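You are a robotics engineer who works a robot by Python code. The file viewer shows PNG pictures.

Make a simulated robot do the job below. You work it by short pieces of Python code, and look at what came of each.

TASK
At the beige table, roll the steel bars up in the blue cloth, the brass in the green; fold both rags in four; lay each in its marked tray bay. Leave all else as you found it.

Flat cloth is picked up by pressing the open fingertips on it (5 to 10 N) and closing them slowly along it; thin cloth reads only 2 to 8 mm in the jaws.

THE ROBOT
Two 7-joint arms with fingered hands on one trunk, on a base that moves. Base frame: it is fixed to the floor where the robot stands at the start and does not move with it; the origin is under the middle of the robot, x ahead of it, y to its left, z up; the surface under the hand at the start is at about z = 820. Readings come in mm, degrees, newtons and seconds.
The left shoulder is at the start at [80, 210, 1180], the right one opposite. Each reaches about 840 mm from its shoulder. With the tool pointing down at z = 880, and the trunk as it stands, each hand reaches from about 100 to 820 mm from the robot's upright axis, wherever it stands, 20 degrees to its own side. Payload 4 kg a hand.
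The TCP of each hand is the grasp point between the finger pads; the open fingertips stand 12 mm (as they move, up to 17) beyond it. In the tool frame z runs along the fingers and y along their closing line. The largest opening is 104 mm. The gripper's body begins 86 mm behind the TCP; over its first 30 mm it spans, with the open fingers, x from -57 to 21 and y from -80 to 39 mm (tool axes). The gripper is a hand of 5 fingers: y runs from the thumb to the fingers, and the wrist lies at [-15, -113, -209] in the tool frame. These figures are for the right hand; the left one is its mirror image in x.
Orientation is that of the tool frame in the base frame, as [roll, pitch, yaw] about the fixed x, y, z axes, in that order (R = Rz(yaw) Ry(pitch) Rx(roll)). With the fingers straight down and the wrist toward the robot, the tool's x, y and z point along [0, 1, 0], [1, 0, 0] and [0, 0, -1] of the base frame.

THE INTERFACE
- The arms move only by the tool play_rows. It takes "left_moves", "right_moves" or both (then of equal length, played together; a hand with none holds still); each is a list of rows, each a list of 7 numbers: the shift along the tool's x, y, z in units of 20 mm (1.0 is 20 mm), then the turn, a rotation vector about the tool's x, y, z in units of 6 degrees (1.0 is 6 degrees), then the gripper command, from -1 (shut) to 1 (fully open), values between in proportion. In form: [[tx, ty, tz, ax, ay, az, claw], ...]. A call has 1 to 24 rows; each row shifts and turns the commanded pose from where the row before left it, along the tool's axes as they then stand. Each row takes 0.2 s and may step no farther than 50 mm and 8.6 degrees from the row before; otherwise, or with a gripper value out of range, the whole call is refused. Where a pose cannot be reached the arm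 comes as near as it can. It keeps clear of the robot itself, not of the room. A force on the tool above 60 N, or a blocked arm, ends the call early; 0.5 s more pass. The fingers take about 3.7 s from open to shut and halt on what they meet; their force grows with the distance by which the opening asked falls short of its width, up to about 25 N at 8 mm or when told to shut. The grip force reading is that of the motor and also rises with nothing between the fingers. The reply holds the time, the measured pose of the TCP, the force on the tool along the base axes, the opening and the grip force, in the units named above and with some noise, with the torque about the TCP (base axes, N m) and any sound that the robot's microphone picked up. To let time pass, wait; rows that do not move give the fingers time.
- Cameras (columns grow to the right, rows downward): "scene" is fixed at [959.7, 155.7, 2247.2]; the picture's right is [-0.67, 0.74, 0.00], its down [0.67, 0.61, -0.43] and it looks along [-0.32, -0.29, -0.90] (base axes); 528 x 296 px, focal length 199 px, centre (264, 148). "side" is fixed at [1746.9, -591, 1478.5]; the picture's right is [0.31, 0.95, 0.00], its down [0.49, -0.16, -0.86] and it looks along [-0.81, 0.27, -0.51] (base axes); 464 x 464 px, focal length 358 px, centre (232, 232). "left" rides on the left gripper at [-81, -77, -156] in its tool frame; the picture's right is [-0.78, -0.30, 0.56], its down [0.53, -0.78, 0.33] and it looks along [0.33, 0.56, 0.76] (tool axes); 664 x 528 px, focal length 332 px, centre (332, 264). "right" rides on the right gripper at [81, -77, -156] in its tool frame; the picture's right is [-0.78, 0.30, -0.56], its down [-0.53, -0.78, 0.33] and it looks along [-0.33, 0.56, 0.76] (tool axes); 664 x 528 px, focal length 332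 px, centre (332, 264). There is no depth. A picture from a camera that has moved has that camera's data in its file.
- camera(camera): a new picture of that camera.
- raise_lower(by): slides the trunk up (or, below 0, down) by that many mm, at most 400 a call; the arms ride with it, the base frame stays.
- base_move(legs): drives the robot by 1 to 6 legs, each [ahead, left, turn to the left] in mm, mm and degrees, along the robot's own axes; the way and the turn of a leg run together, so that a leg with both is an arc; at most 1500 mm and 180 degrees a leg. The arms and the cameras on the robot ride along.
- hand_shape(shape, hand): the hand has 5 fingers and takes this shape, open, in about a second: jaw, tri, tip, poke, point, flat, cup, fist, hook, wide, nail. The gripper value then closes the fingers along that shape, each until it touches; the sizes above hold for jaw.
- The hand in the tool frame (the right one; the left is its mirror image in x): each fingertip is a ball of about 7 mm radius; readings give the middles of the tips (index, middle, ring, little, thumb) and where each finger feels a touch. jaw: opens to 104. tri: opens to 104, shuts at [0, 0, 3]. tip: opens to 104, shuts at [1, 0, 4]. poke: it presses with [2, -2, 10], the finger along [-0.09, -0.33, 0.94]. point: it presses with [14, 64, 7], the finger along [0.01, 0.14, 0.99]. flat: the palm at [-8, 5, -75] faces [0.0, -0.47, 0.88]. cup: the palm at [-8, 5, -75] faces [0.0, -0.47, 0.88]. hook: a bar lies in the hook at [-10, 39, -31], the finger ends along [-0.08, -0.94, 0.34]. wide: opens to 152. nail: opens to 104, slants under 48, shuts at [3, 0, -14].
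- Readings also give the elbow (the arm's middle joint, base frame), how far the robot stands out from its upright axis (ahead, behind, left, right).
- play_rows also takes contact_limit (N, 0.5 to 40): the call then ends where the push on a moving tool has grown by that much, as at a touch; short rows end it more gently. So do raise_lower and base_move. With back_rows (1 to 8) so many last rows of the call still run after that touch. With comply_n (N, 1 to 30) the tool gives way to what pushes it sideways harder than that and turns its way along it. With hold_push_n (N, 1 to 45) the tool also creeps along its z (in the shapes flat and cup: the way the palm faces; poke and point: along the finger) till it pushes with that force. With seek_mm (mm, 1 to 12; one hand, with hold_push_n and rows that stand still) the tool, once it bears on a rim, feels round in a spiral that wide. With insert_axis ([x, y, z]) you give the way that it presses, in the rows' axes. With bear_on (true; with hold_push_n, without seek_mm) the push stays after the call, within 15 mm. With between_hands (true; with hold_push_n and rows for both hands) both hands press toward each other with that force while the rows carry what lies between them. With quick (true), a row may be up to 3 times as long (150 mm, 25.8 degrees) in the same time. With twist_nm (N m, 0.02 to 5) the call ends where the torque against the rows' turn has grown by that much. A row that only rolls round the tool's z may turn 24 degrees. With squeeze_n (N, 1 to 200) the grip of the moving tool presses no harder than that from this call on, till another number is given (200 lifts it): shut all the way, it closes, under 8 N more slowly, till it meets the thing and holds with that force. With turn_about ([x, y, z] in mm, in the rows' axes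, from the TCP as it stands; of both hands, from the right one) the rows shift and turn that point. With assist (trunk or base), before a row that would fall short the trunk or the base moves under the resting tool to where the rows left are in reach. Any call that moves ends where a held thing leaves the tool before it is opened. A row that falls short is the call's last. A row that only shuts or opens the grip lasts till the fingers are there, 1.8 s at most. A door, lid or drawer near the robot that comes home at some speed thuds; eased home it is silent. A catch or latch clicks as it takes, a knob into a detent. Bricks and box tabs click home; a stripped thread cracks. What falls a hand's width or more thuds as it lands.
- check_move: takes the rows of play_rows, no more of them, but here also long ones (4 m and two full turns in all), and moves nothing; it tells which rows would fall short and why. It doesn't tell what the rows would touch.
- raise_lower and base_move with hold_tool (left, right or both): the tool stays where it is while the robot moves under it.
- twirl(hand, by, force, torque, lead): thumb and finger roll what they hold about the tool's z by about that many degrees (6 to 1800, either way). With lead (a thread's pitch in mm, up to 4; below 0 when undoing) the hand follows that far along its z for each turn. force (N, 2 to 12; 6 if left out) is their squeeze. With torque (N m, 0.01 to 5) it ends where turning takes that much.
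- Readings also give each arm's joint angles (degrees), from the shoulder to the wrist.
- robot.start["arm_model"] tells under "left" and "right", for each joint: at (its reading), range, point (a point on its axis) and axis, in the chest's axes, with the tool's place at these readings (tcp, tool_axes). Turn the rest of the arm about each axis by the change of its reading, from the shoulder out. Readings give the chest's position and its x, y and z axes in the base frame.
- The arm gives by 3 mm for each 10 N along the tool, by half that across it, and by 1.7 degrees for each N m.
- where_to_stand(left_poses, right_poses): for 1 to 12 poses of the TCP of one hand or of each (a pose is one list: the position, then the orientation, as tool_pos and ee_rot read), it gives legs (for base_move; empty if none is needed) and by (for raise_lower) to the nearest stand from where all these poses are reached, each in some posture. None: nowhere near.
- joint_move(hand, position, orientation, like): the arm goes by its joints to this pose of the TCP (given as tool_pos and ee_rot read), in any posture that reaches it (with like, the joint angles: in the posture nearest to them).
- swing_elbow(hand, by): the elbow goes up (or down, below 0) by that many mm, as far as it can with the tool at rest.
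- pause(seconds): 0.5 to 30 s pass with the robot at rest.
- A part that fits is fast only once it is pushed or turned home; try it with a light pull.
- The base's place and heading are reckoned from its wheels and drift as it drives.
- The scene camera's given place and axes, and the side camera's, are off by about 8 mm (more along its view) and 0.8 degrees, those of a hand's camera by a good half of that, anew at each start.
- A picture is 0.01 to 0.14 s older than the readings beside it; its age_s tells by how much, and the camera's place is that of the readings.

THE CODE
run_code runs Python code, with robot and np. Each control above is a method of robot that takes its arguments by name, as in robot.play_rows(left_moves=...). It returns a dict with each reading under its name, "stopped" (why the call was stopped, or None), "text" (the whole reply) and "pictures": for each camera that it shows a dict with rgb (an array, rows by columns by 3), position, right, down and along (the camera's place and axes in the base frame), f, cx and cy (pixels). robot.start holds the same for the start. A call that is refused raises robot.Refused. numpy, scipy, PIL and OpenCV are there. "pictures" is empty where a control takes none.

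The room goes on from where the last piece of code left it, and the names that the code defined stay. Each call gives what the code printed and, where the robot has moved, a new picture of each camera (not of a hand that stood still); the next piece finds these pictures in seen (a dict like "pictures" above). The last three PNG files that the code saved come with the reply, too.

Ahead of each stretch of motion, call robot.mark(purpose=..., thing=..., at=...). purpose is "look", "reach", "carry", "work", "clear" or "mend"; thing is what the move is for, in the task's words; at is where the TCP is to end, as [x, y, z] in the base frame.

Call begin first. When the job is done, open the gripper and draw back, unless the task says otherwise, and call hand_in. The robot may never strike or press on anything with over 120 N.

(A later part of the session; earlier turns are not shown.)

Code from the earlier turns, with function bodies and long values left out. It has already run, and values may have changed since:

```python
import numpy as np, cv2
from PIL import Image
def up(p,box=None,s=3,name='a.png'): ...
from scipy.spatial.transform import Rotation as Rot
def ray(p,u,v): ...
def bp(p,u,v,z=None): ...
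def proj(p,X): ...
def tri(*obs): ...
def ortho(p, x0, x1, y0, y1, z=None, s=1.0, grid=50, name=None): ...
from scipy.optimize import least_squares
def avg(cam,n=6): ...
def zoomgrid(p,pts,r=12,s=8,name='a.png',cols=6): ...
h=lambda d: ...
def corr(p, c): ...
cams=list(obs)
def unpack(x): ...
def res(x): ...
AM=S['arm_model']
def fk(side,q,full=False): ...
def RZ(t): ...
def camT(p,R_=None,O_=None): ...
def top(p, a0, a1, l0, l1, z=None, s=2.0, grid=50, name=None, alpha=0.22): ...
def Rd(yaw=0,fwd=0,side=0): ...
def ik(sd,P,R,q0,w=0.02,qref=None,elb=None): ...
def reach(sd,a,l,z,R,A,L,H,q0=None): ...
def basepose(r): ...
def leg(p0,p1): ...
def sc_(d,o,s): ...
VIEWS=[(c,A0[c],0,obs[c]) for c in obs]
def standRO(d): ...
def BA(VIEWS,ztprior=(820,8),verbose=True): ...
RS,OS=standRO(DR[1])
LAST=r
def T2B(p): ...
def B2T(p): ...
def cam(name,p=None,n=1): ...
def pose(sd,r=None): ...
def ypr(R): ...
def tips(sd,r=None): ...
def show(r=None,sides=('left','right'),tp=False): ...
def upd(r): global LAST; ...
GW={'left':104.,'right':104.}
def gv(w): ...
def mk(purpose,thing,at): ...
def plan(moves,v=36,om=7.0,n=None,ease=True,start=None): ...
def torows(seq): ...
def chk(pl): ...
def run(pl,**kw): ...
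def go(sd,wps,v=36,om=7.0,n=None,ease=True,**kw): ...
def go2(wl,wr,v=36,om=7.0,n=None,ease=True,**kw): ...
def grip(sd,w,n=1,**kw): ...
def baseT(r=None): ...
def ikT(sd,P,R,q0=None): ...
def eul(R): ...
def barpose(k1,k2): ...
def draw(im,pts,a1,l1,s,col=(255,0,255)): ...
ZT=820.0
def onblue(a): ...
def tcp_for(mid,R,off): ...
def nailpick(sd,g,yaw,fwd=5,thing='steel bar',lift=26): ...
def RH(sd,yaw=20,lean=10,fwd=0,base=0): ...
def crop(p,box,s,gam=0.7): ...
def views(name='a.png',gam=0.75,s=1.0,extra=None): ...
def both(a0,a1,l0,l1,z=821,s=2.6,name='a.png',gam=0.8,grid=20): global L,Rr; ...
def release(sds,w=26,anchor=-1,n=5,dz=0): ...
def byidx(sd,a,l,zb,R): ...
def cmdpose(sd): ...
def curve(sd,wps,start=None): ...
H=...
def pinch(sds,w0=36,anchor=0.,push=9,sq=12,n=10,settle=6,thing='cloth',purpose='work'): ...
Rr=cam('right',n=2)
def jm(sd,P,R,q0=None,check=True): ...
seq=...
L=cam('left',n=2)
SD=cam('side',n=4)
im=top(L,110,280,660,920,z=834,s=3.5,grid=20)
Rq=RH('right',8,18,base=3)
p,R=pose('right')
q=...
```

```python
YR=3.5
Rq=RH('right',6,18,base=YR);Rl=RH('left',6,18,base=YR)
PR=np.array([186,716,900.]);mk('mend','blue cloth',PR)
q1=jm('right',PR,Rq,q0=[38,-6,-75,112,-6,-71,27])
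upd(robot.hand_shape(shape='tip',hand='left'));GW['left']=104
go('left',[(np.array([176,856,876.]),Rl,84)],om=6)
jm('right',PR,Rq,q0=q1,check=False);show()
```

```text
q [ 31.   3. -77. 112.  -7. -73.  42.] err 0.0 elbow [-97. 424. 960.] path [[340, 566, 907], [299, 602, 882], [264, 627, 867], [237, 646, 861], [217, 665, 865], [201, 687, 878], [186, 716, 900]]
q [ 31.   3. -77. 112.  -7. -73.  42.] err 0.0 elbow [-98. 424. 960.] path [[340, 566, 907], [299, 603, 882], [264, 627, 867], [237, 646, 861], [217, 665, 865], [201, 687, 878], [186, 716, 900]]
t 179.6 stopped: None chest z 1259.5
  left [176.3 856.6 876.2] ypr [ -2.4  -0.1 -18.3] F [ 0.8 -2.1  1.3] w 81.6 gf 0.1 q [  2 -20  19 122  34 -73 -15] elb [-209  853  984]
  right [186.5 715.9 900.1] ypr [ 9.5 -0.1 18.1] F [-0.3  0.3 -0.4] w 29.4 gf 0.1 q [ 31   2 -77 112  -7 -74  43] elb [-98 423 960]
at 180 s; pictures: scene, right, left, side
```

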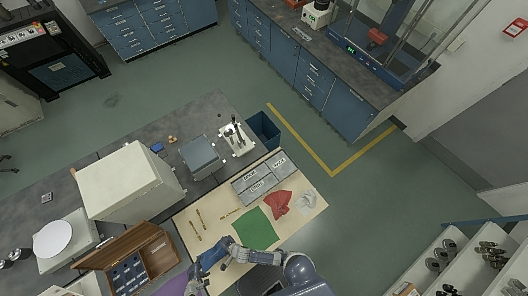

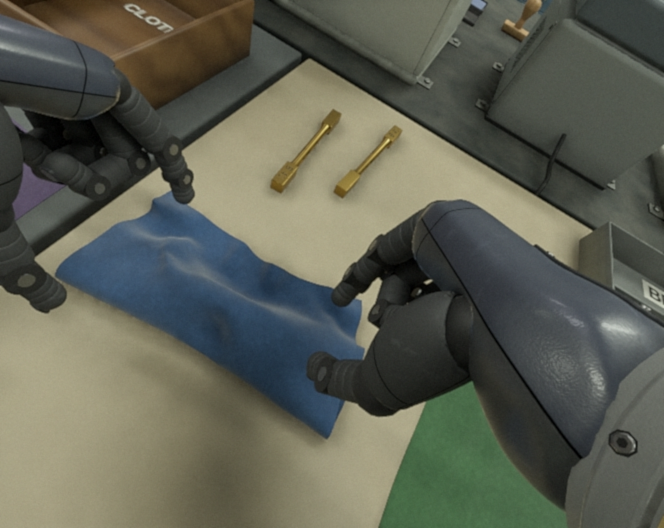

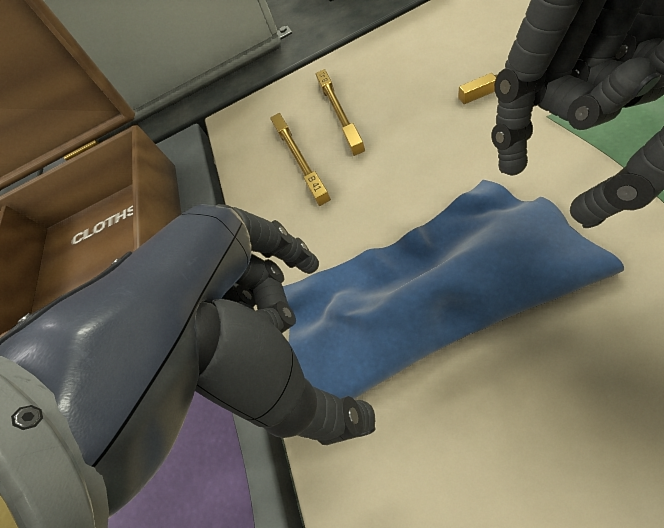

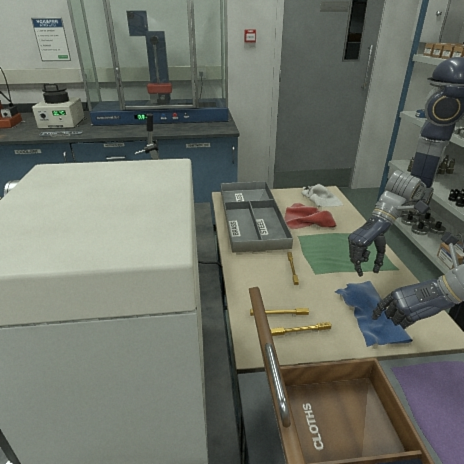

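```python
import matplotlib; matplotlib.use('Agg'); import matplotlib.pyplot as plt
def sweep(ps,a0,a1,l0,l1,z0=816,z1=870,s=1.5,win=7,dz=1.0,hp=4):
    zs=np.arange(z0,z1,dz);sc=[]
    gs=[]
    for p in ps:
        q=dict(p);q['rgb']=np.log(p['rgb'].astype(np.float32).mean(2)+8);gs.append(q)
    for z in zs:
        ims=[]
        for q in gs:
            im=top(q,a0,a1,l0,l1,z=z,s=s,grid=0);im=cv2.GaussianBlur(im,(0,0),0.8*s)-cv2.GaussianBlur(im,(0,0),hp*s);ims.append(np.clip(im,-0.04,0.04))
        G=lambda x:cv2.GaussianBlur(x,(0,0),win*s/2)
        t=0;n=0
        for i in range(len(ims)):
            for j in range(i):
                t=t+G(ims[i]*ims[j])/np.sqrt(G(ims[i]**2)*G(ims[j]**2)+1e-12);n+=1
        sc.append(t/n)
    sc=np.array(sc);k=sc.argmax(0);return zs[k]-ZT,sc.max(0)
def hshow(H,Q,im,a0,a1,l0,l1,vmax=30,name='a.png',qmin=0.45):
    f,ax=plt.subplots(1,2,figsize=(13,6.5*(a1-a0)/(l1-l0)+0.5));ex=[l1,l0,a0,a1]
    ax[0].imshow(im,extent=ex);m=ax[1].imshow(np.where(Q>qmin,H,np.nan),extent=ex,cmap='turbo',vmin=-2,vmax=vmax);plt.colorbar(m,ax=ax[1],fraction=0.03)
    plt.tight_layout();plt.savefig(name,dpi=100);plt.close()
L=cam('left',n=8);Rr=cam('right',n=8)
H,Q=sweep([L,Rr],120,270,660,920,z1=856)
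hshow(H,Q,top(Rr,120,270,660,920,z=836,s=2,grid=0),120,270,660,920)
```

```text
Traceback (most recent call last):
  File "code73", line 2, in <module>
    import matplotlib; matplotlib.use('Agg'); import matplotlib.pyplot as plt
    ^^^^^^^^^^^^^^^^^
ModuleNotFoundError: No module named 'matplotlib'
at 180 s; pictures: none, as the robot has not moved
```

```python
def sweep(ps,a0,a1,l0,l1,z0=816,z1=870,s=1.5,win=7,dz=1.0,hp=4):
    zs=np.arange(z0,z1,dz);sc=[];gs=[]
    for p in ps:
        q=dict(p);q['rgb']=np.log(p['rgb'].astype(np.float32).mean(2)+8);gs.append(q)
    for z in zs:
        ims=[]
        for q in gs:
            im=top(q,a0,a1,l0,l1,z=z,s=s,grid=0);im=cv2.GaussianBlur(im,(0,0),0.8*s)-cv2.GaussianBlur(im,(0,0),hp*s);ims.append(np.clip(im,-0.04,0.04))
        G=lambda x:cv2.GaussianBlur(x,(0,0),win*s/2)
        t=0;n=0
        for i in range(len(ims)):
            for j in range(i):
                t=t+G(ims[i]*ims[j])/np.sqrt(G(ims[i]**2)*G(ims[j]**2)+1e-12);n+=1
        sc.append(t/n)
    sc=np.array(sc);k=sc.argmax(0);return zs[k]-ZT,sc.max(0)
def gridon(im,a0,a1,l0,l1,s,grid=20):
    ov=im.copy();gl=range(int(np.ceil(l0/grid)*grid),int(l1),grid);ga=range(int(np.ceil(a0/grid)*grid),int(a1),grid)
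    for l in gl: c=int((l1-l)*s);cv2.line(ov,(c,0),(c,im.shape[0]),(255,255,255),1)
    for a in ga: r=int((a1-a)*s);cv2.line(ov,(0,r),(im.shape[1],r),(255,255,255),1)
    im=cv2.addWeighted(im,0.78,ov,0.22,0)
    for l in gl:
        for col,th in(((0,0,0),3),((255,255,0),1)): cv2.putText(im,str(l),(int((l1-l)*s)+1,11),cv2.FONT_HERSHEY_SIMPLEX,0.38,col,th)
    for a in ga:
        for col,th in(((0,0,0),3),((255,255,0),1)): cv2.putText(im,str(a),(1,int((a1-a)*s)-2),cv2.FONT_HERSHEY_SIMPLEX,0.38,col,th)
    return im
def hshow(H,Q,a0,a1,l0,l1,vmax=30,s=3,qmin=0.45,name='a.png'):
    c=cv2.applyColorMap(np.clip(H/vmax*255,0,255).astype(np.uint8),cv2.COLORMAP_TURBO)[...,::-1].copy();c[Q<qmin]=60
    c=cv2.resize(c,(int((l1-l0)*s),int((a1-a0)*s)),interpolation=cv2.INTER_NEAREST);c=gridon(c,a0,a1,l0,l1,s)
    bar=cv2.applyColorMap(np.linspace(0,255,c.shape[1]).astype(np.uint8)[None].repeat(18,0),cv2.COLORMAP_TURBO)[...,::-1].copy()
    for v in range(0,int(vmax),5): cv2.putText(bar,str(v),(int(v/vmax*c.shape[1]),13),cv2.FONT_HERSHEY_SIMPLEX,0.45,(255,255,255),1)
    im=np.vstack([c,bar])
    if name: Image.fromarray(im).save(name)
    return im
L=cam('left',n=8);Rr=cam('right',n=8)
H,Q=sweep([L,Rr],120,270,660,920,z1=862)
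hshow(H,Q,120,270,660,920,vmax=35);
```

```text
at 180 s; pictures: a.png
```

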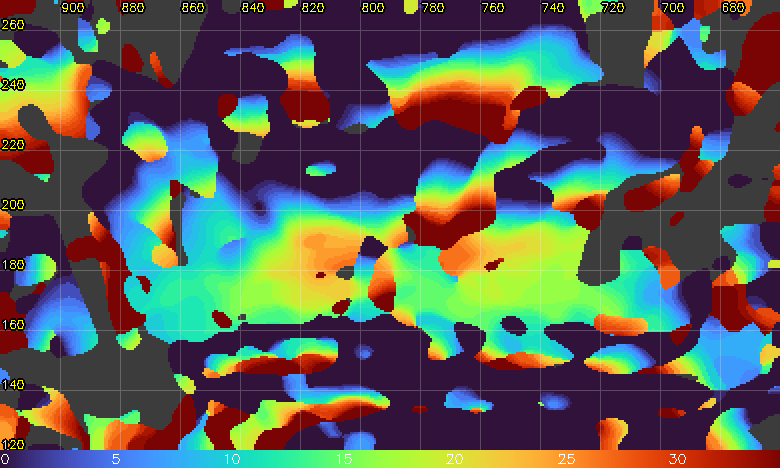

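```python
PL=np.array([175,849,834.]);PR=np.array([183,726,834.]);mk('reach','blue cloth',PR)
pl=plan({'left':[(PL+[0,2,20],Rl,76),(PL,Rl,76)],'right':[(PR+[1,-3,30],Rq,76),(PR,Rq,76)]},n=10)
for sd in pl: pl[sd]=[pl[sd][0]]+[(p,R,76) for p,R,w in pl[sd][1:]]
run(pl);show()
rw=[[0,0,0,0,0,0,gv(76)]]*3+[[0,0,0,0,0,0,gv(w)] for w in(71,66,61,56,51,46,41,36,30,24,20,20,20)]
upd(robot.play_rows(left_moves=rw,right_moves=rw,hold_push_n=7,squeeze_n=20));GW.update(left=20,right=20);show(tp=True)
print(tips('left')[[0,4]].round(1),tips('right')[[0,4]].round(1))
both(110,270,660,920,z=832)
```

```text
t 182.0 stopped: None chest z 1259.5
  left [174.2 849.  833.5] ypr [ -2.5  -0.  -18. ] F [-0.  -2.3  2.2] w 76.5 gf 0.1 q [  2 -24  16 116  34 -63 -18] elb [-225  855  992]
  right [182.7 725.9 833.9] ypr [ 9.6  0.1 17.8] F [-1.2 -0.7  2. ] w 79.7 gf 0.0 q [ 30 -11 -68 102 -13 -58  33] elb [-158  459  966]
  > left joints allow a turn about the tool's z of: [80.0, -90.0]
  > right joints allow a turn about the tool's z of: [140.0, -230.0]
t 189.7 stopped: None chest z 1259.5
  left [174.2 846.9 832.2] ypr [ -2.4   0.  -18. ] F [-1.4 -0.2  6.9] w 36.8 gf 20.4 q [  2 -23  15 116  34 -62 -18] elb [-225  856  992]
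    tips [[-1.1, 26.0, 3.3], [8.1, -3.7, -58.1], [24.3, -4.6, -66.1], [37.7, -6.1, -69.8], [-1.1, -27.5, 3.0]] low 2.4
  right [181.6 727.  832.2] ypr [ 9.6  0.1 17.9] F [ 0.4 -3.3  7.6] w 35.8 gf 19.9 q [ 30 -11 -68 102 -13 -57  33] elb [-158  459  966]
    tips [[-1.6, 25.5, 3.7], [-9.8, -2.6, -58.7], [-25.7, -4.0, -65.6], [-36.9, -5.5, -68.9], [2.2, -26.6, 3.2]] low 1.2
  > left_mean force: [-0.73, 1.27, 7.03]
  > left_touch: [[4.1, 25.4, 10.1], -, -, -, [4.0, -29.5, 10.8]]
  > right_mean force: [-1.53, -0.34, 6.15]
  > right_touch: [[-4.9, 26.4, 7.9], -, -, -, [-2.8, -28.2, 10.9]]
  > left joints allow a turn about the tool's z of: [80.0, -100.0]
  > right joints allow a turn about the tool's z of: [140.0, -230.0]
[[200.1 843.8 829.4]
 [146.7 846.1 829.7]] [[206.9 730.9 828.2]
 [154.9 725.6 829.8]]
at 190 s; pictures: scene, right, left, side, a.png
```

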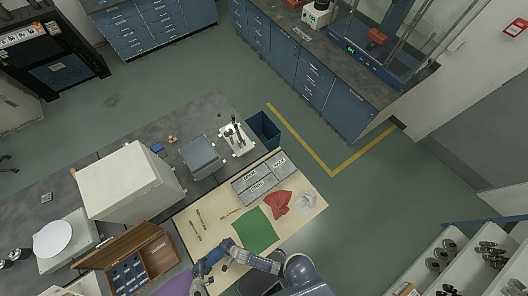

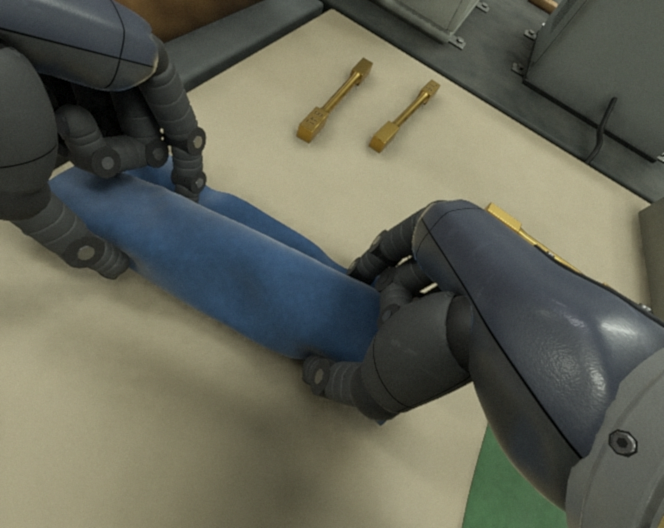

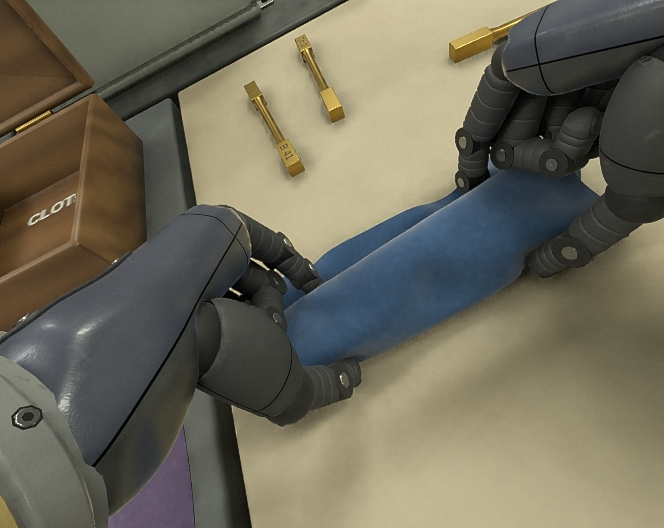

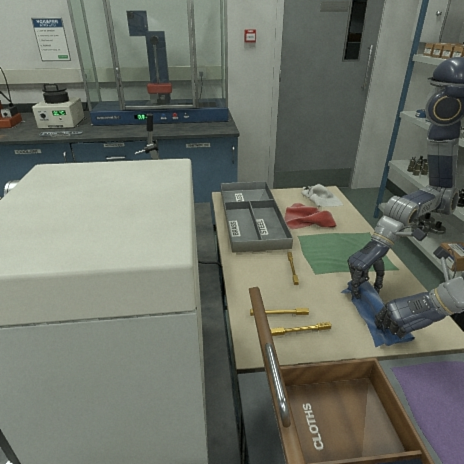

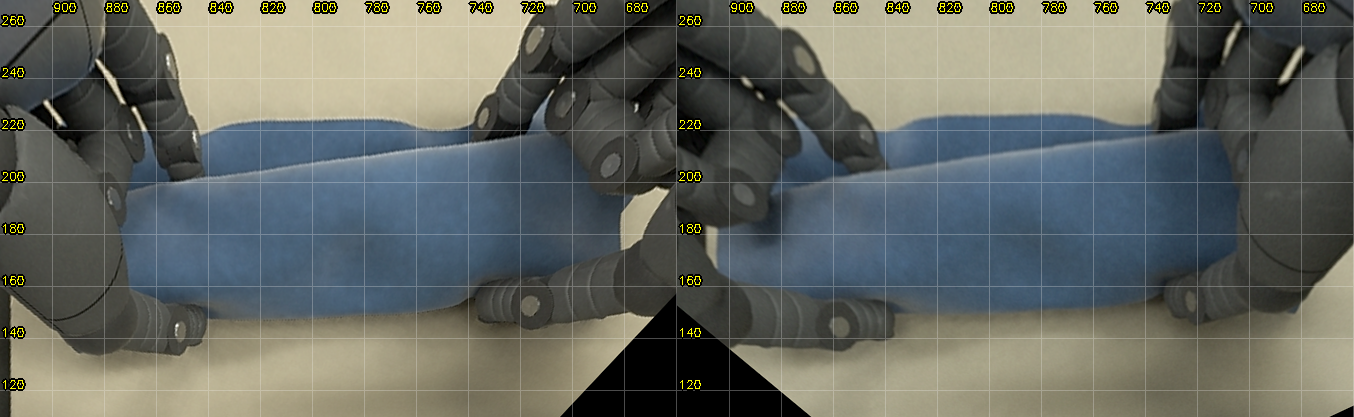

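```python
mk('work','blue cloth',[225,727,836])
pl_,_=pose('left');pr_,_=pose('right')
go2([(np.r_[pl_[:2],848],None,20)],[(np.r_[pr_[:2],848],None,20)],n=6);show(tp=True)
SD=cam('side',n=3);up(SD,(300,250,464,360),5,'b.png')
```

```text
t 191.4 stopped: None chest z 1259.4
  left [174.9 847.  846.7] ypr [ -2.4   0.1 -18. ] F [-2.  -1.1 -0.7] w 35.2 gf 19.9 q [  2 -23  16 118  33 -65 -16] elb [-223  856  991]
    tips [[0.6, 26.0, 3.5], [8.5, -1.8, -59.5], [24.7, -4.8, -64.4], [37.7, -6.1, -69.8], [-1.1, -27.5, 3.0]] low 16.2
  right [183.  727.7 846.9] ypr [ 9.5  0.1 17.8] F [ 1.   1.6 -2.2] w 34.9 gf 20.1 q [ 30  -8 -71 104 -13 -61  36] elb [-147  454  964]
    tips [[-1.5, 27.5, 4.0], [-9.8, -2.6, -58.7], [-25.7, -4.0, -65.6], [-36.9, -5.5, -68.9], [0.5, -26.8, 3.1]] low 15.7
  > left_touch: [-, -, -, -, [-0.1, -18.6, 3.0]]
  > right_touch: [[-0.3, 21.2, 3.9], -, -, -, [0.3, -17.7, 2.5]]
  > left joints allow a turn about the tool's z of: [70.0, -90.0]
  > right joints allow a turn about the tool's z of: [0.0, -230.0]
at 191 s; pictures: scene, right, left, side, b.png
```

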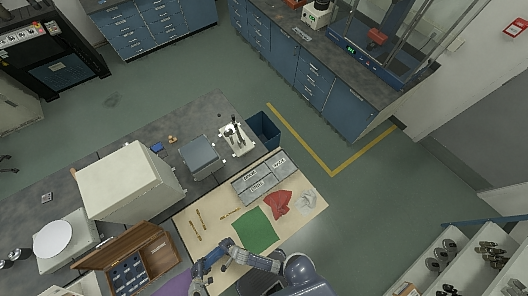

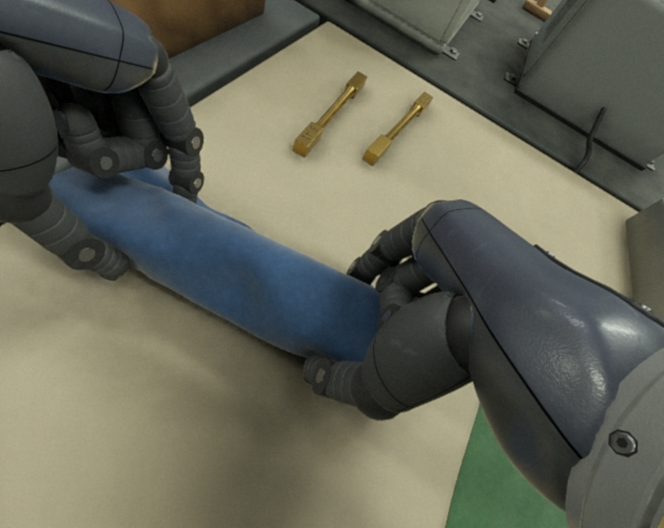

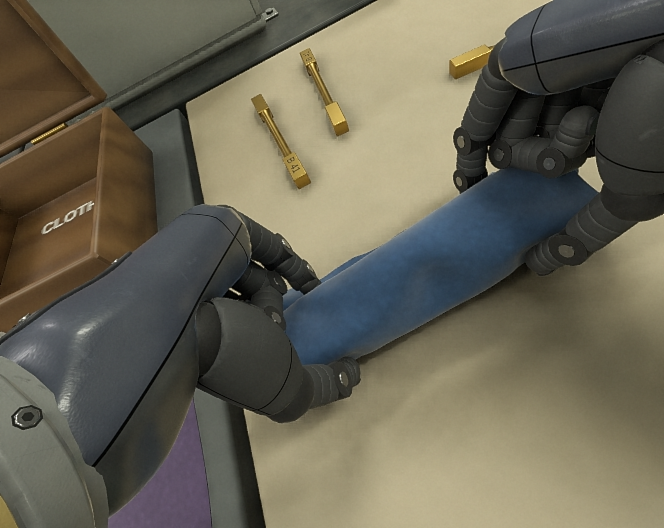

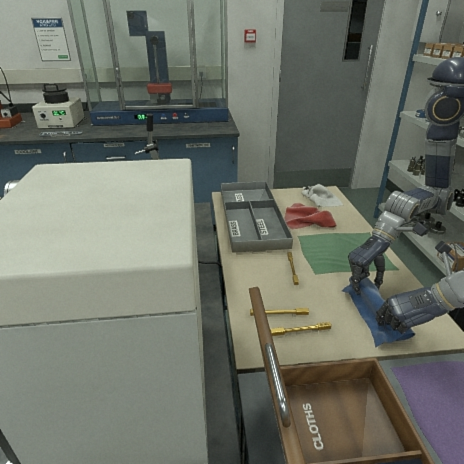

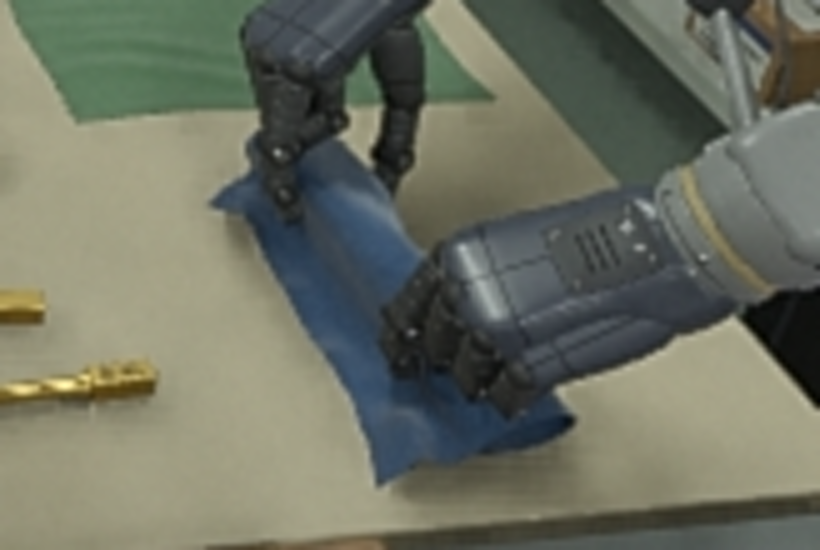

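```python
def rigid(p0s,c0,dc,rotax=None,ang=0.,yaw=0.):
    """move the two tools as one body: turn about centre c0 (rotax by ang, then yaw), shift by dc"""
    Q=RZ(np.radians(yaw))@(Rot.from_rotvec(np.array(rotax)*np.radians(ang)).as_matrix() if rotax is not None else np.eye(3))
    return {sd:(c0+np.array(dc,float)+Q@(p-c0),Q@R) for sd,(p,R) in p0s.items()}
G0={sd:pose(sd) for sd in('left','right')}
mid=lambda sd:tips(sd)[[0,4]].mean(0)
c0=(mid('left')+mid('right'))/2;ax=mid('left')-mid('right');ax/=np.linalg.norm(ax);print(c0,ax)
def rgo(steps,v=10,om=4,**kw):
    W=[rigid(G0,c0,*s) for s in steps]
    return go2([w['left'] for w in W],[w['right'] for w in W],v=v,om=om,**kw)
rgo([([0,0,14],ax,6),([0,0,26],ax,20)]);show(tp=False)
SD=cam('side',n=4);up(SD,(320,255,440,360),7,'b.png')
```

```text
[178.71116225 787.07059379 843.52638006] [-0.07742421  0.9969946   0.00269575]
t 193.3 stopped: None chest z 1259.1
  left [175.5 846.8 872.7] ypr [ -2.9 -19.8 -20.4] F [-0.4  0.3 -0.9] w 15.4 gf 4.7 q [  0  -3  18 115  23 -99  -4] elb [-123  859  961]
  right [183.2 727.5 873.9] ypr [  9.9 -19.8  19.9] F [2.1 0.7 1.6] w 16.0 gf 2.8 q [ 15  24 -68 100  21 -84  58] elb [ 15 394 983]
  > left joints allow a turn about the tool's z of: [50.0, -50.0]
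  > right joints allow a turn about the tool's z of: [120.0, -200.0]
at 194 s; pictures: scene, right, left, side, b.png
```

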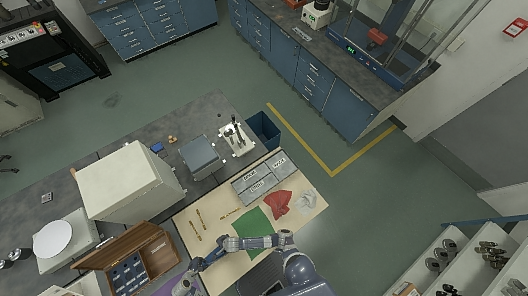

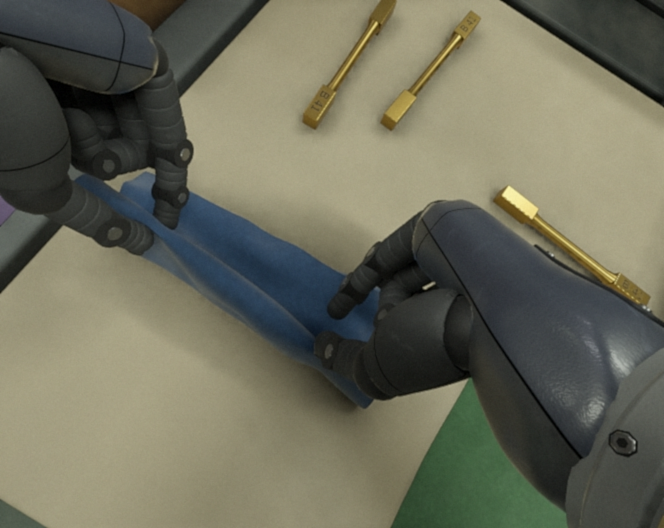

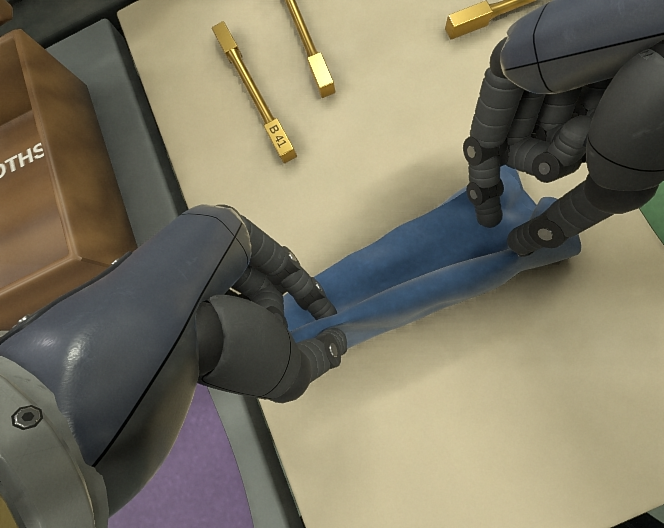

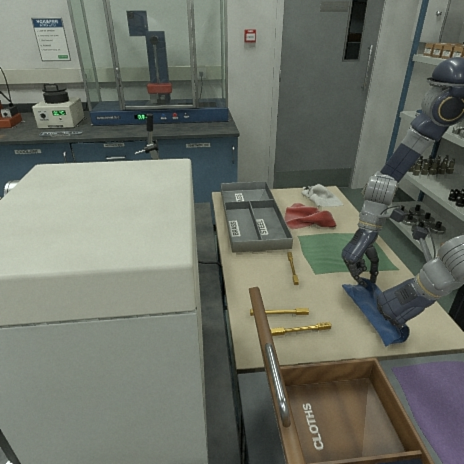

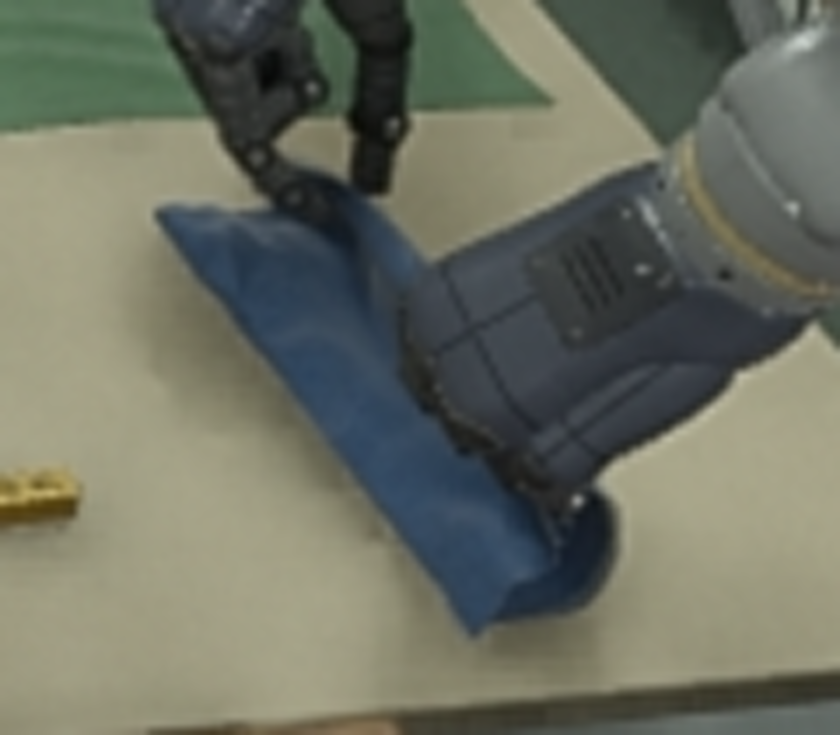

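```python
print(LAST['text'][-900:])
L=cam('left',n=3);Rr=cam('right',n=3)
Image.fromarray(np.vstack([crop(L,(260,140,600,380),3.2),crop(Rr,(50,160,390,420),3.2)])).save('a.png')
both(110,270,660,920,z=832,name='b.png')
```

```text
es: [0.0, -3.1, 17.7, 114.9, 22.7, -98.7, -3.7]
left_elbow: [1367.0, 267.0, 961.0]
right_tool_pos: [1174.7, -5.3, 873.9]
right_ee_rot: [-159.0, -18.7, -9.2]
right_wrist_force: [0.2, -2.2, 1.6]
right_wrist_torque: [0.33, 0.02, -0.11]
right_width: 16.0
right_finger_force: 2.8
right_shape: tip
right_fingertips: [[0.7, 10.5, 2.3], [-9.8, -2.6, -58.7], [-24.7, -4.0, -64.9], [-36.9, -5.5, -68.9], [0.8, -10.5, 0.8]]
right_joint angles: [15.0, 24.5, -68.2, 99.9, 20.8, -83.7, 57.7]
right_elbow: [884.0, 229.0, 983.0]
left joints allow a turn about the tool's z of: [50.0, -50.0]
right joints allow a turn about the tool's z of: [120.0, -200.0]
trunk travel left (down, up): [-634.0, 206.0]
robot x, y, heading: [1180.5, 353.8, -103.1]
stands out: [430.0, 270.0, 340.0, 320.0]
chest position: [1177.8, 354.1, 1259.1]
chest axes: [[-0.2223, -0.975, -0.0017], [0.975, -0.2223, -0.0004], [0.0, -0.0018, 1.0]]
at 194 s; pictures: a.png, b.png
```

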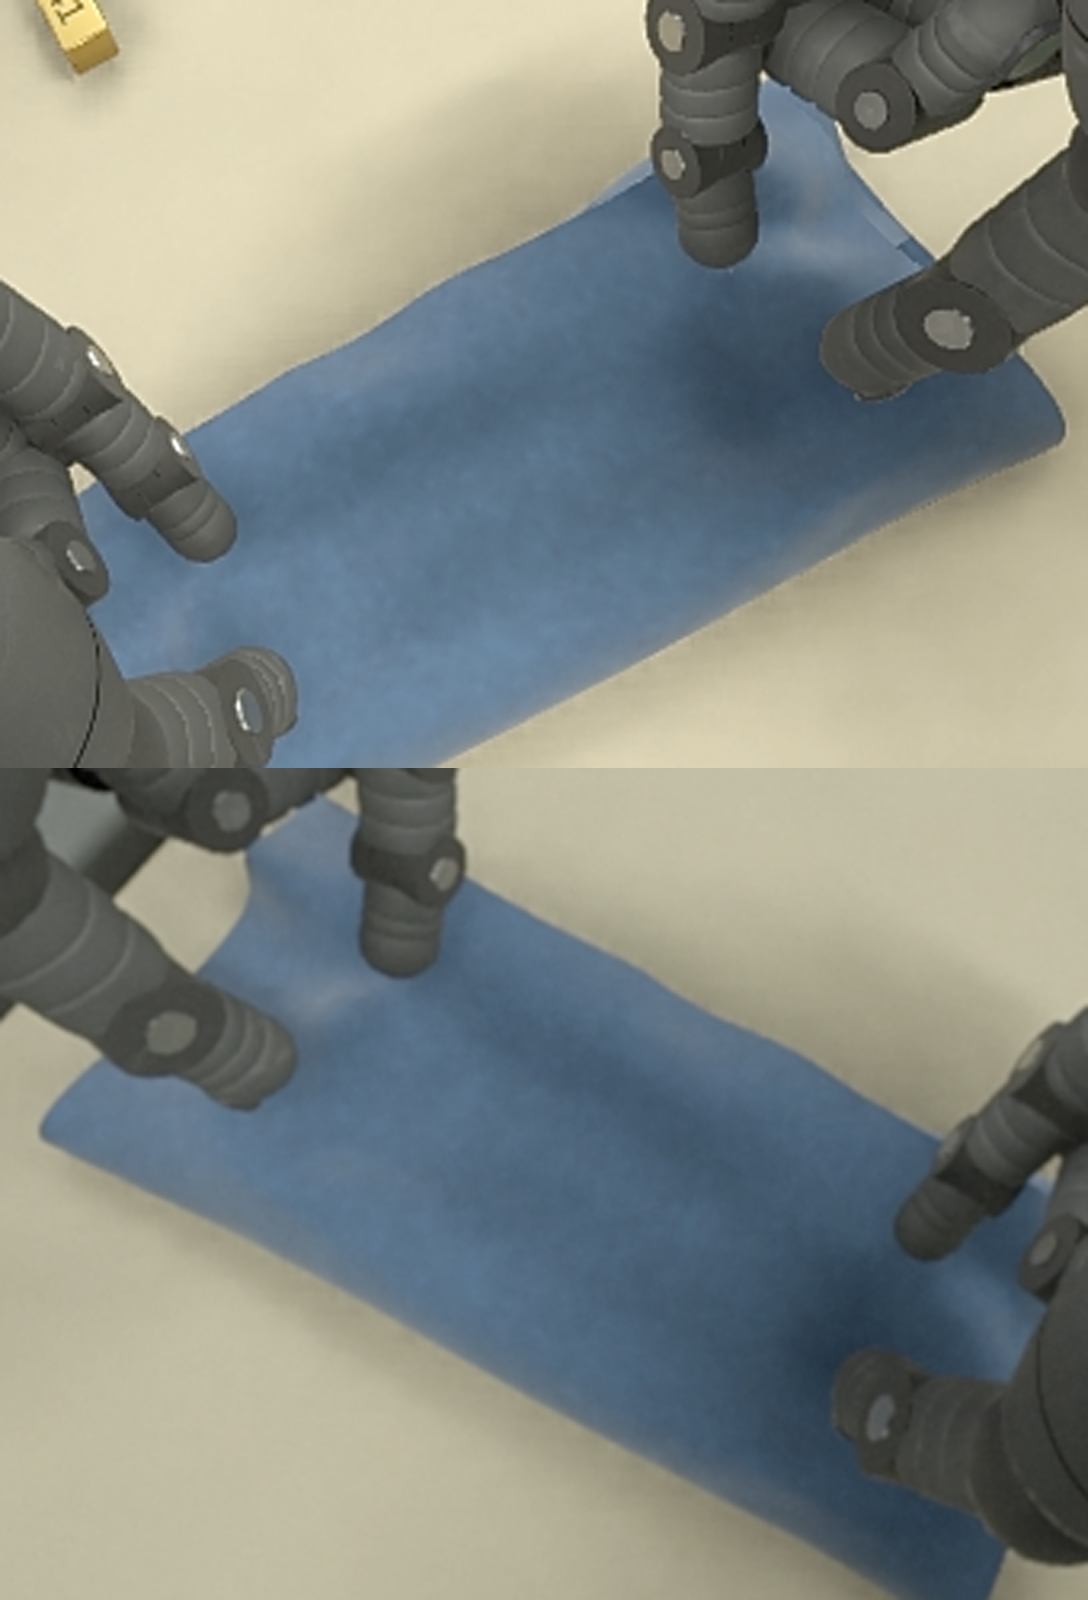

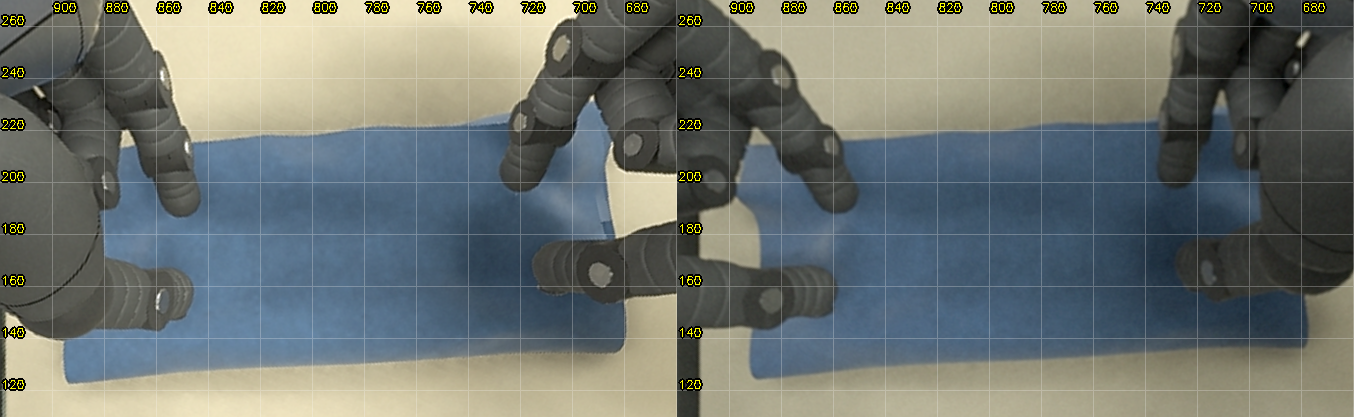

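```python
SD=cam('side',n=10);Image.fromarray(crop(SD,(330,270,430,355),10,0.6)).save('a.png')
L=cam('left',n=8);Rr=cam('right',n=8)
H,Q=sweep([L,Rr],110,250,660,920,z0=819,z1=850,win=9,hp=2.5)
hshow(H,Q,110,250,660,920,vmax=30,name='b.png',qmin=0.35);
```

```text
at 194 s; pictures: a.png, b.png
```

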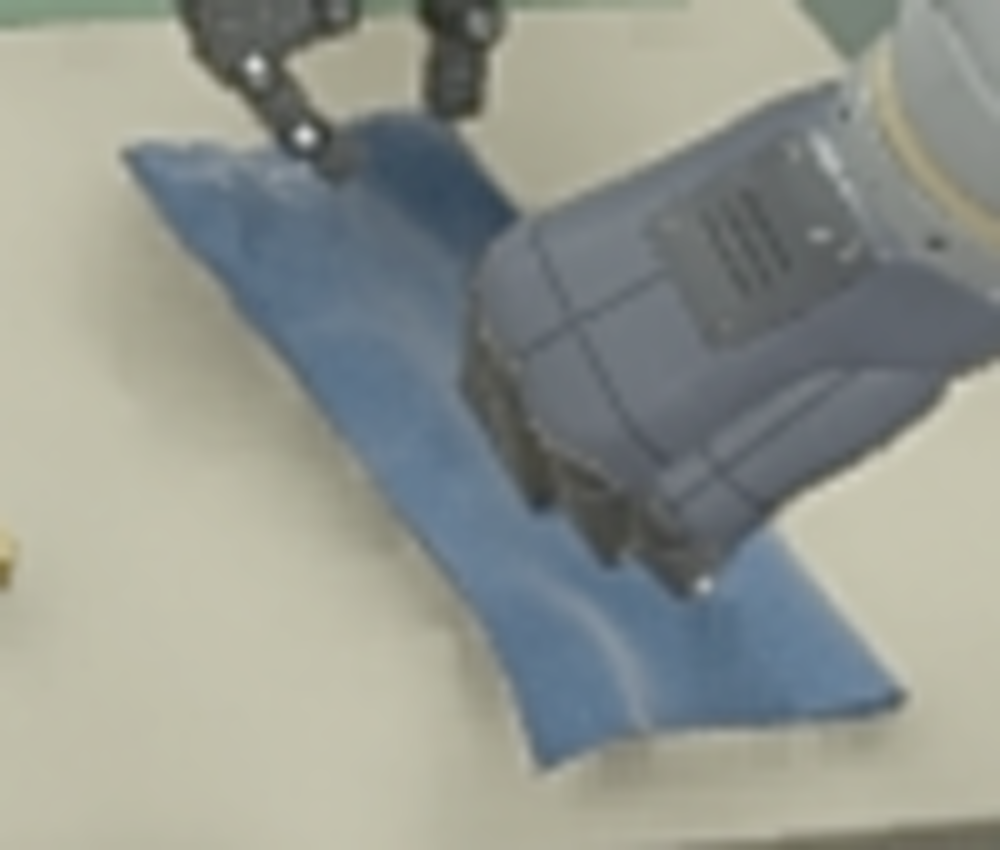

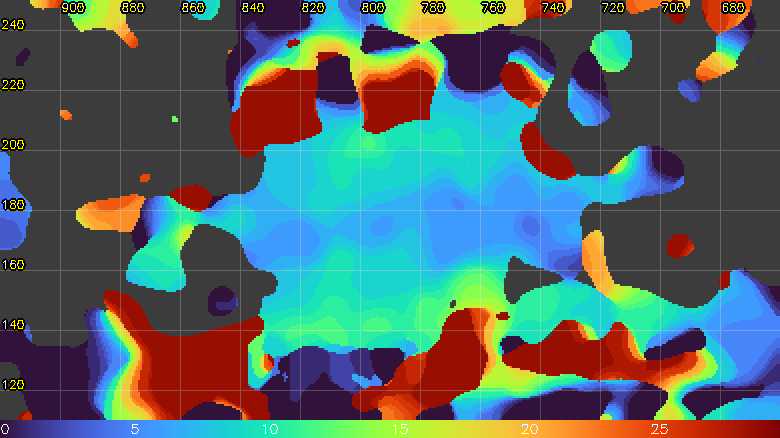

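```python
Image.fromarray(np.hstack([crop(L,(430,150,610,300),4.5,0.6),crop(Rr,(0,150,140,300),4.5,0.6)])).save('a.png')
for uv in[(330+64.5,270+72.5),(330+54,270+77),(330+90.5,270+69.5),(330+56,270+59),(330+12.3,270+15.2)]: print(uv,bp(SD,*uv,826).round())
Image.fromarray(np.hstack([crop(L,(200,0,360,180),4,1),crop(Rr,(280,0,440,180),4,1)])).save('b.png')
```

```text
(394.5, 342.5) [188. 894. 826.]
(384, 347) [218. 904. 826.]
(420.5, 339.5) [123. 892. 826.]
(386, 329) [188. 852. 826.]
(342.3, 285.2) [232. 681. 826.]
at 194 s; pictures: a.png, b.png
```

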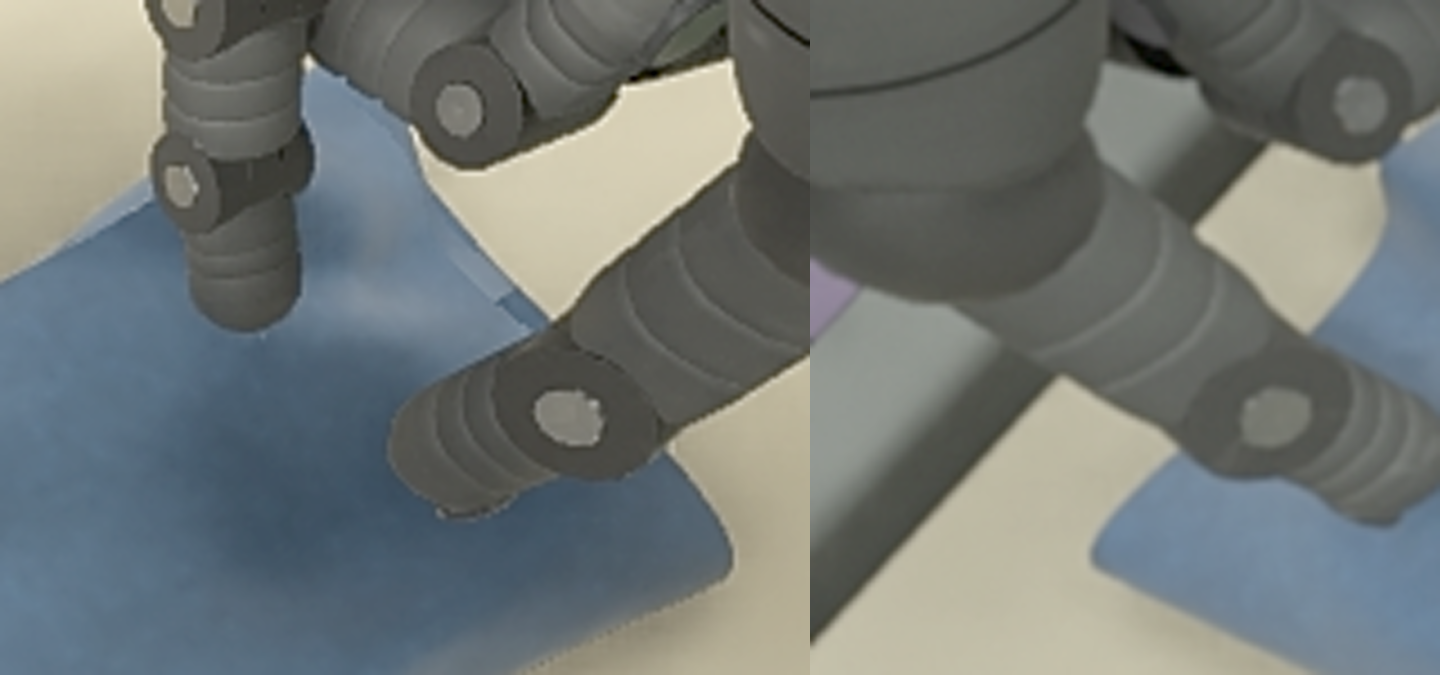

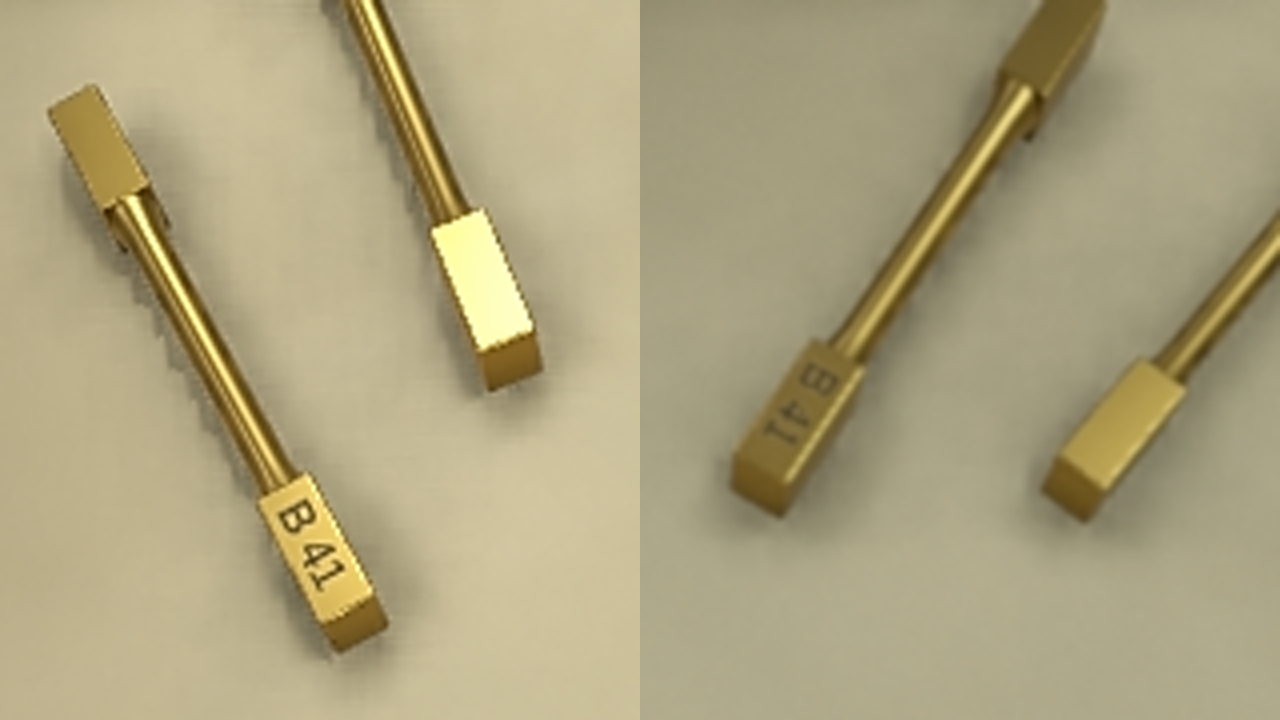

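```python
lp=[(258,497),(305,473),(372,594),(322,620),(432,228),(482,208),(535,329),(479,351)]
rp=[(811,340),(863,364),(787,487),(732,455),(1141,359),(1186,388),(1105,491),(1056,459)]
for a,b in zip(lp,rp):
    X,e=tri((L,200+a[0]/4,a[1]/4),(Rr,280+(b[0]-640)/4,b[1]/4));print(X.round(1),e)
# cloth corners at the roll's ends and the table's far left corner
print(tri((L,118,10),(Rr,0,0))[0] if False else '')
for nm,u,v in[('inner edge',430+500/4.5,150+300/4.5),('sliver',430+120/4.5,150+205/4.5),('outer corner',430+315/4.5,150+65/4.5)]: print(nm,bp(L,u,v,826).round(),bp(L,u,v,836).round())
```

```text
[354.8 834.2 826.1] [array([0.1, 0.2]), array([ 0.1, -0.2])]
[357.8 823.  823.7] [array([-0.3, -0.6]), array([-0.3,  0.6])]
[325.7 821.3 820.8] [array([0. , 0.1]), array([ 0. , -0.1])]
[322.3 833.  825.1] [array([0.1, 0.2]), array([ 0.1, -0.2])]
[398.  774.8 824.4] [array([0.1, 0.2]), array([ 0.1, -0.2])]
[397.7 763.  824.1] [array([-0.1, -0.3]), array([-0.2,  0.3])]
[364.5 765.5 823.3] [array([-0.1, -0.3]), array([-0.2,  0.3])]
[365.6 778.1 822.7] [array([0.1, 0.2]), array([ 0.1, -0.2])]

inner edge [185. 684. 826.] [184. 690. 836.]
sliver [226. 727. 826.] [223. 731. 836.]
outer corner [233. 688. 826.] [230. 694. 836.]
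at 194 s; pictures: none, as the robot has not moved
```

```python
ol={'Bc%d'%i:(200+a[0]/4,a[1]/4) for i,a in enumerate(lp)};orr={'Bc%d'%i:(280+(b[0]-640)/4,b[1]/4) for i,b in enumerate(rp)}
def ctr(q):
    q=np.array(q,float);hh=np.c_[q,np.ones(4)];x=np.cross(np.cross(hh[0],hh[2]),np.cross(hh[1],hh[3]));return tuple(x[:2]/x[2])
for o in(ol,orr):
    v=list(o.values());o['B3n']=ctr(v[:4]);o['B2n']=ctr(v[4:8])
ol['B3f']=(200+ctr([(48,107),(94,84),(150,186),(104,210)])[0]/4,ctr([(48,107),(94,84),(150,186),(104,210)])[1]/4)
VIEWS+=[('left',L['raw'],1,ol),('right',Rr['raw'],1,orr)]
def BA(VIEWS,ztprior=(820,0.7),verbose=True):
    nm=sorted({k for v in VIEWS for k in v[3]});ns=max(v[2] for v in VIEWS)
    def zk(k,zt,zy,zb,zs): return {'y':zy,'t':zt,'s':zs,'S':zb,'B':zb}.get(k[0],zt+1)
    X0={k:np.mean([bp(camT(v[1],*standRO([0,0,0])),*v[3][k],zk(k,820,860,833,823)) for v in VIEWS if k in v[3]],0) for k in nm}
    def un(x):
        C={c:x[6*i:6*i+6] for i,c in enumerate(cams)};z=x[24:28];D=[np.zeros(3)]+[x[28+3*i:31+3*i] for i in range(ns)];o=28+3*ns
        return C,D,{k:np.r_[x[o+2*i:o+2+2*i],zk(k,*z)] for i,k in enumerate(nm)},z
    def rs(x):
        C,D,X,z=un(x);r=[]
        for c,p,s,ob in VIEWS:
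            q=camT(corr(p,C[c]),*standRO(D[s]))
            r+=list(((proj(q,np.array([X[k] for k in ob]))-np.array(list(ob.values())))/0.8).ravel())
        for c in cams:
            hand=c in('left','right');r+=list(C[c][:3]/(2.7 if hand else 6));r+=list(C[c][3:]/(0.3 if hand else 0.5))
        r.append((z[0]-ztprior[0])/ztprior[1]);r.append((z[2]-z[0]-13)/0.3);r.append((z[3]-z[0]-3)/2)
        return np.array(r)
    x0=np.r_[np.zeros(24),820,860,833,823,np.zeros(3*ns),np.concatenate([X0[k][:2] for k in nm])]
    s=least_squares(rs,x0,loss='soft_l1',f_scale=1.5);C,D,X,z=un(s.x)
    if verbose:
        print('rms',np.sqrt(np.mean(s.fun**2)).round(2),'max',np.abs(s.fun).max().round(1),'z',z.round(1),'drift',np.round(D,2).tolist())
        for c in cams: print(c,np.round(C[c],2))
    return C,D,X,z
C1,DR1,XF1,zz=BA(VIEWS)
print({k:np.round(XF1[k][:2],1).tolist() for k in XF1 if k[0] in 'Bgy'})
Lc=camT(corr(L['raw'],C1['left']),RS,OS);Rc=camT(corr(Rr['raw'],C1['right']),RS,OS)
print([tri((Lc,*ol[k]),(Rc,*orr[k]))[0][2].round(1) for k in orr])
H,Q=sweep([Lc,Rc],110,250,660,920,z0=819,z1=850,win=9,hp=2.5)
hshow(H,Q,110,250,660,920,vmax=30,name='b.png',qmin=0.35);
```

```text
rms 0.48 max 2.1 z [819.8 861.  832.4 824.6] drift [[0.0, 0.0, 0.0], [4.84, -9.95, -0.41]]
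left [ 1.93 -1.3  -2.04  0.01  0.26  0.2 ]
right [-3.46 -1.88 -0.65  0.29  0.28  0.27]
scene [-3.51  3.49  5.4  -0.27 -0.23  0.49]
side [ 4.16  5.37 -3.16 -0.12  0.21  0.56]
{'B1l': [356.2, 641.3], 'B1r': [343.4, 525.7], 'B2f': [490.0, 757.5], 'B2n': [372.9, 768.1], 'B3f': [450.1, 828.4], 'B3n': [333.6, 823.5], 'Bc0': [349.0, 830.0], 'Bc1': [350.0, 818.9], 'Bc2': [317.2, 816.9], 'Bc3': [316.8, 828.8], 'Bc4': [389.1, 772.3], 'Bc5': [388.4, 761.1], 'Bc6': [355.9, 763.6], 'Bc7': [356.6, 775.7], 'gFL': [290.2, 617.2], 'gFR': [285.1, 398.4], 'gNL': [32.3, 623.8], 'gNR': [27.0, 405.3], 'yFL': [520.5, 473.2], 'yNL': [323.6, 473.7]}
[np.float64(834.8), np.float64(832.3), np.float64(829.7), np.float64(834.0), np.float64(832.5), np.float64(832.1), np.float64(831.4), np.float64(831.0), np.float64(833.1), np.float64(831.8)]
at 194 s; pictures: b.png
```

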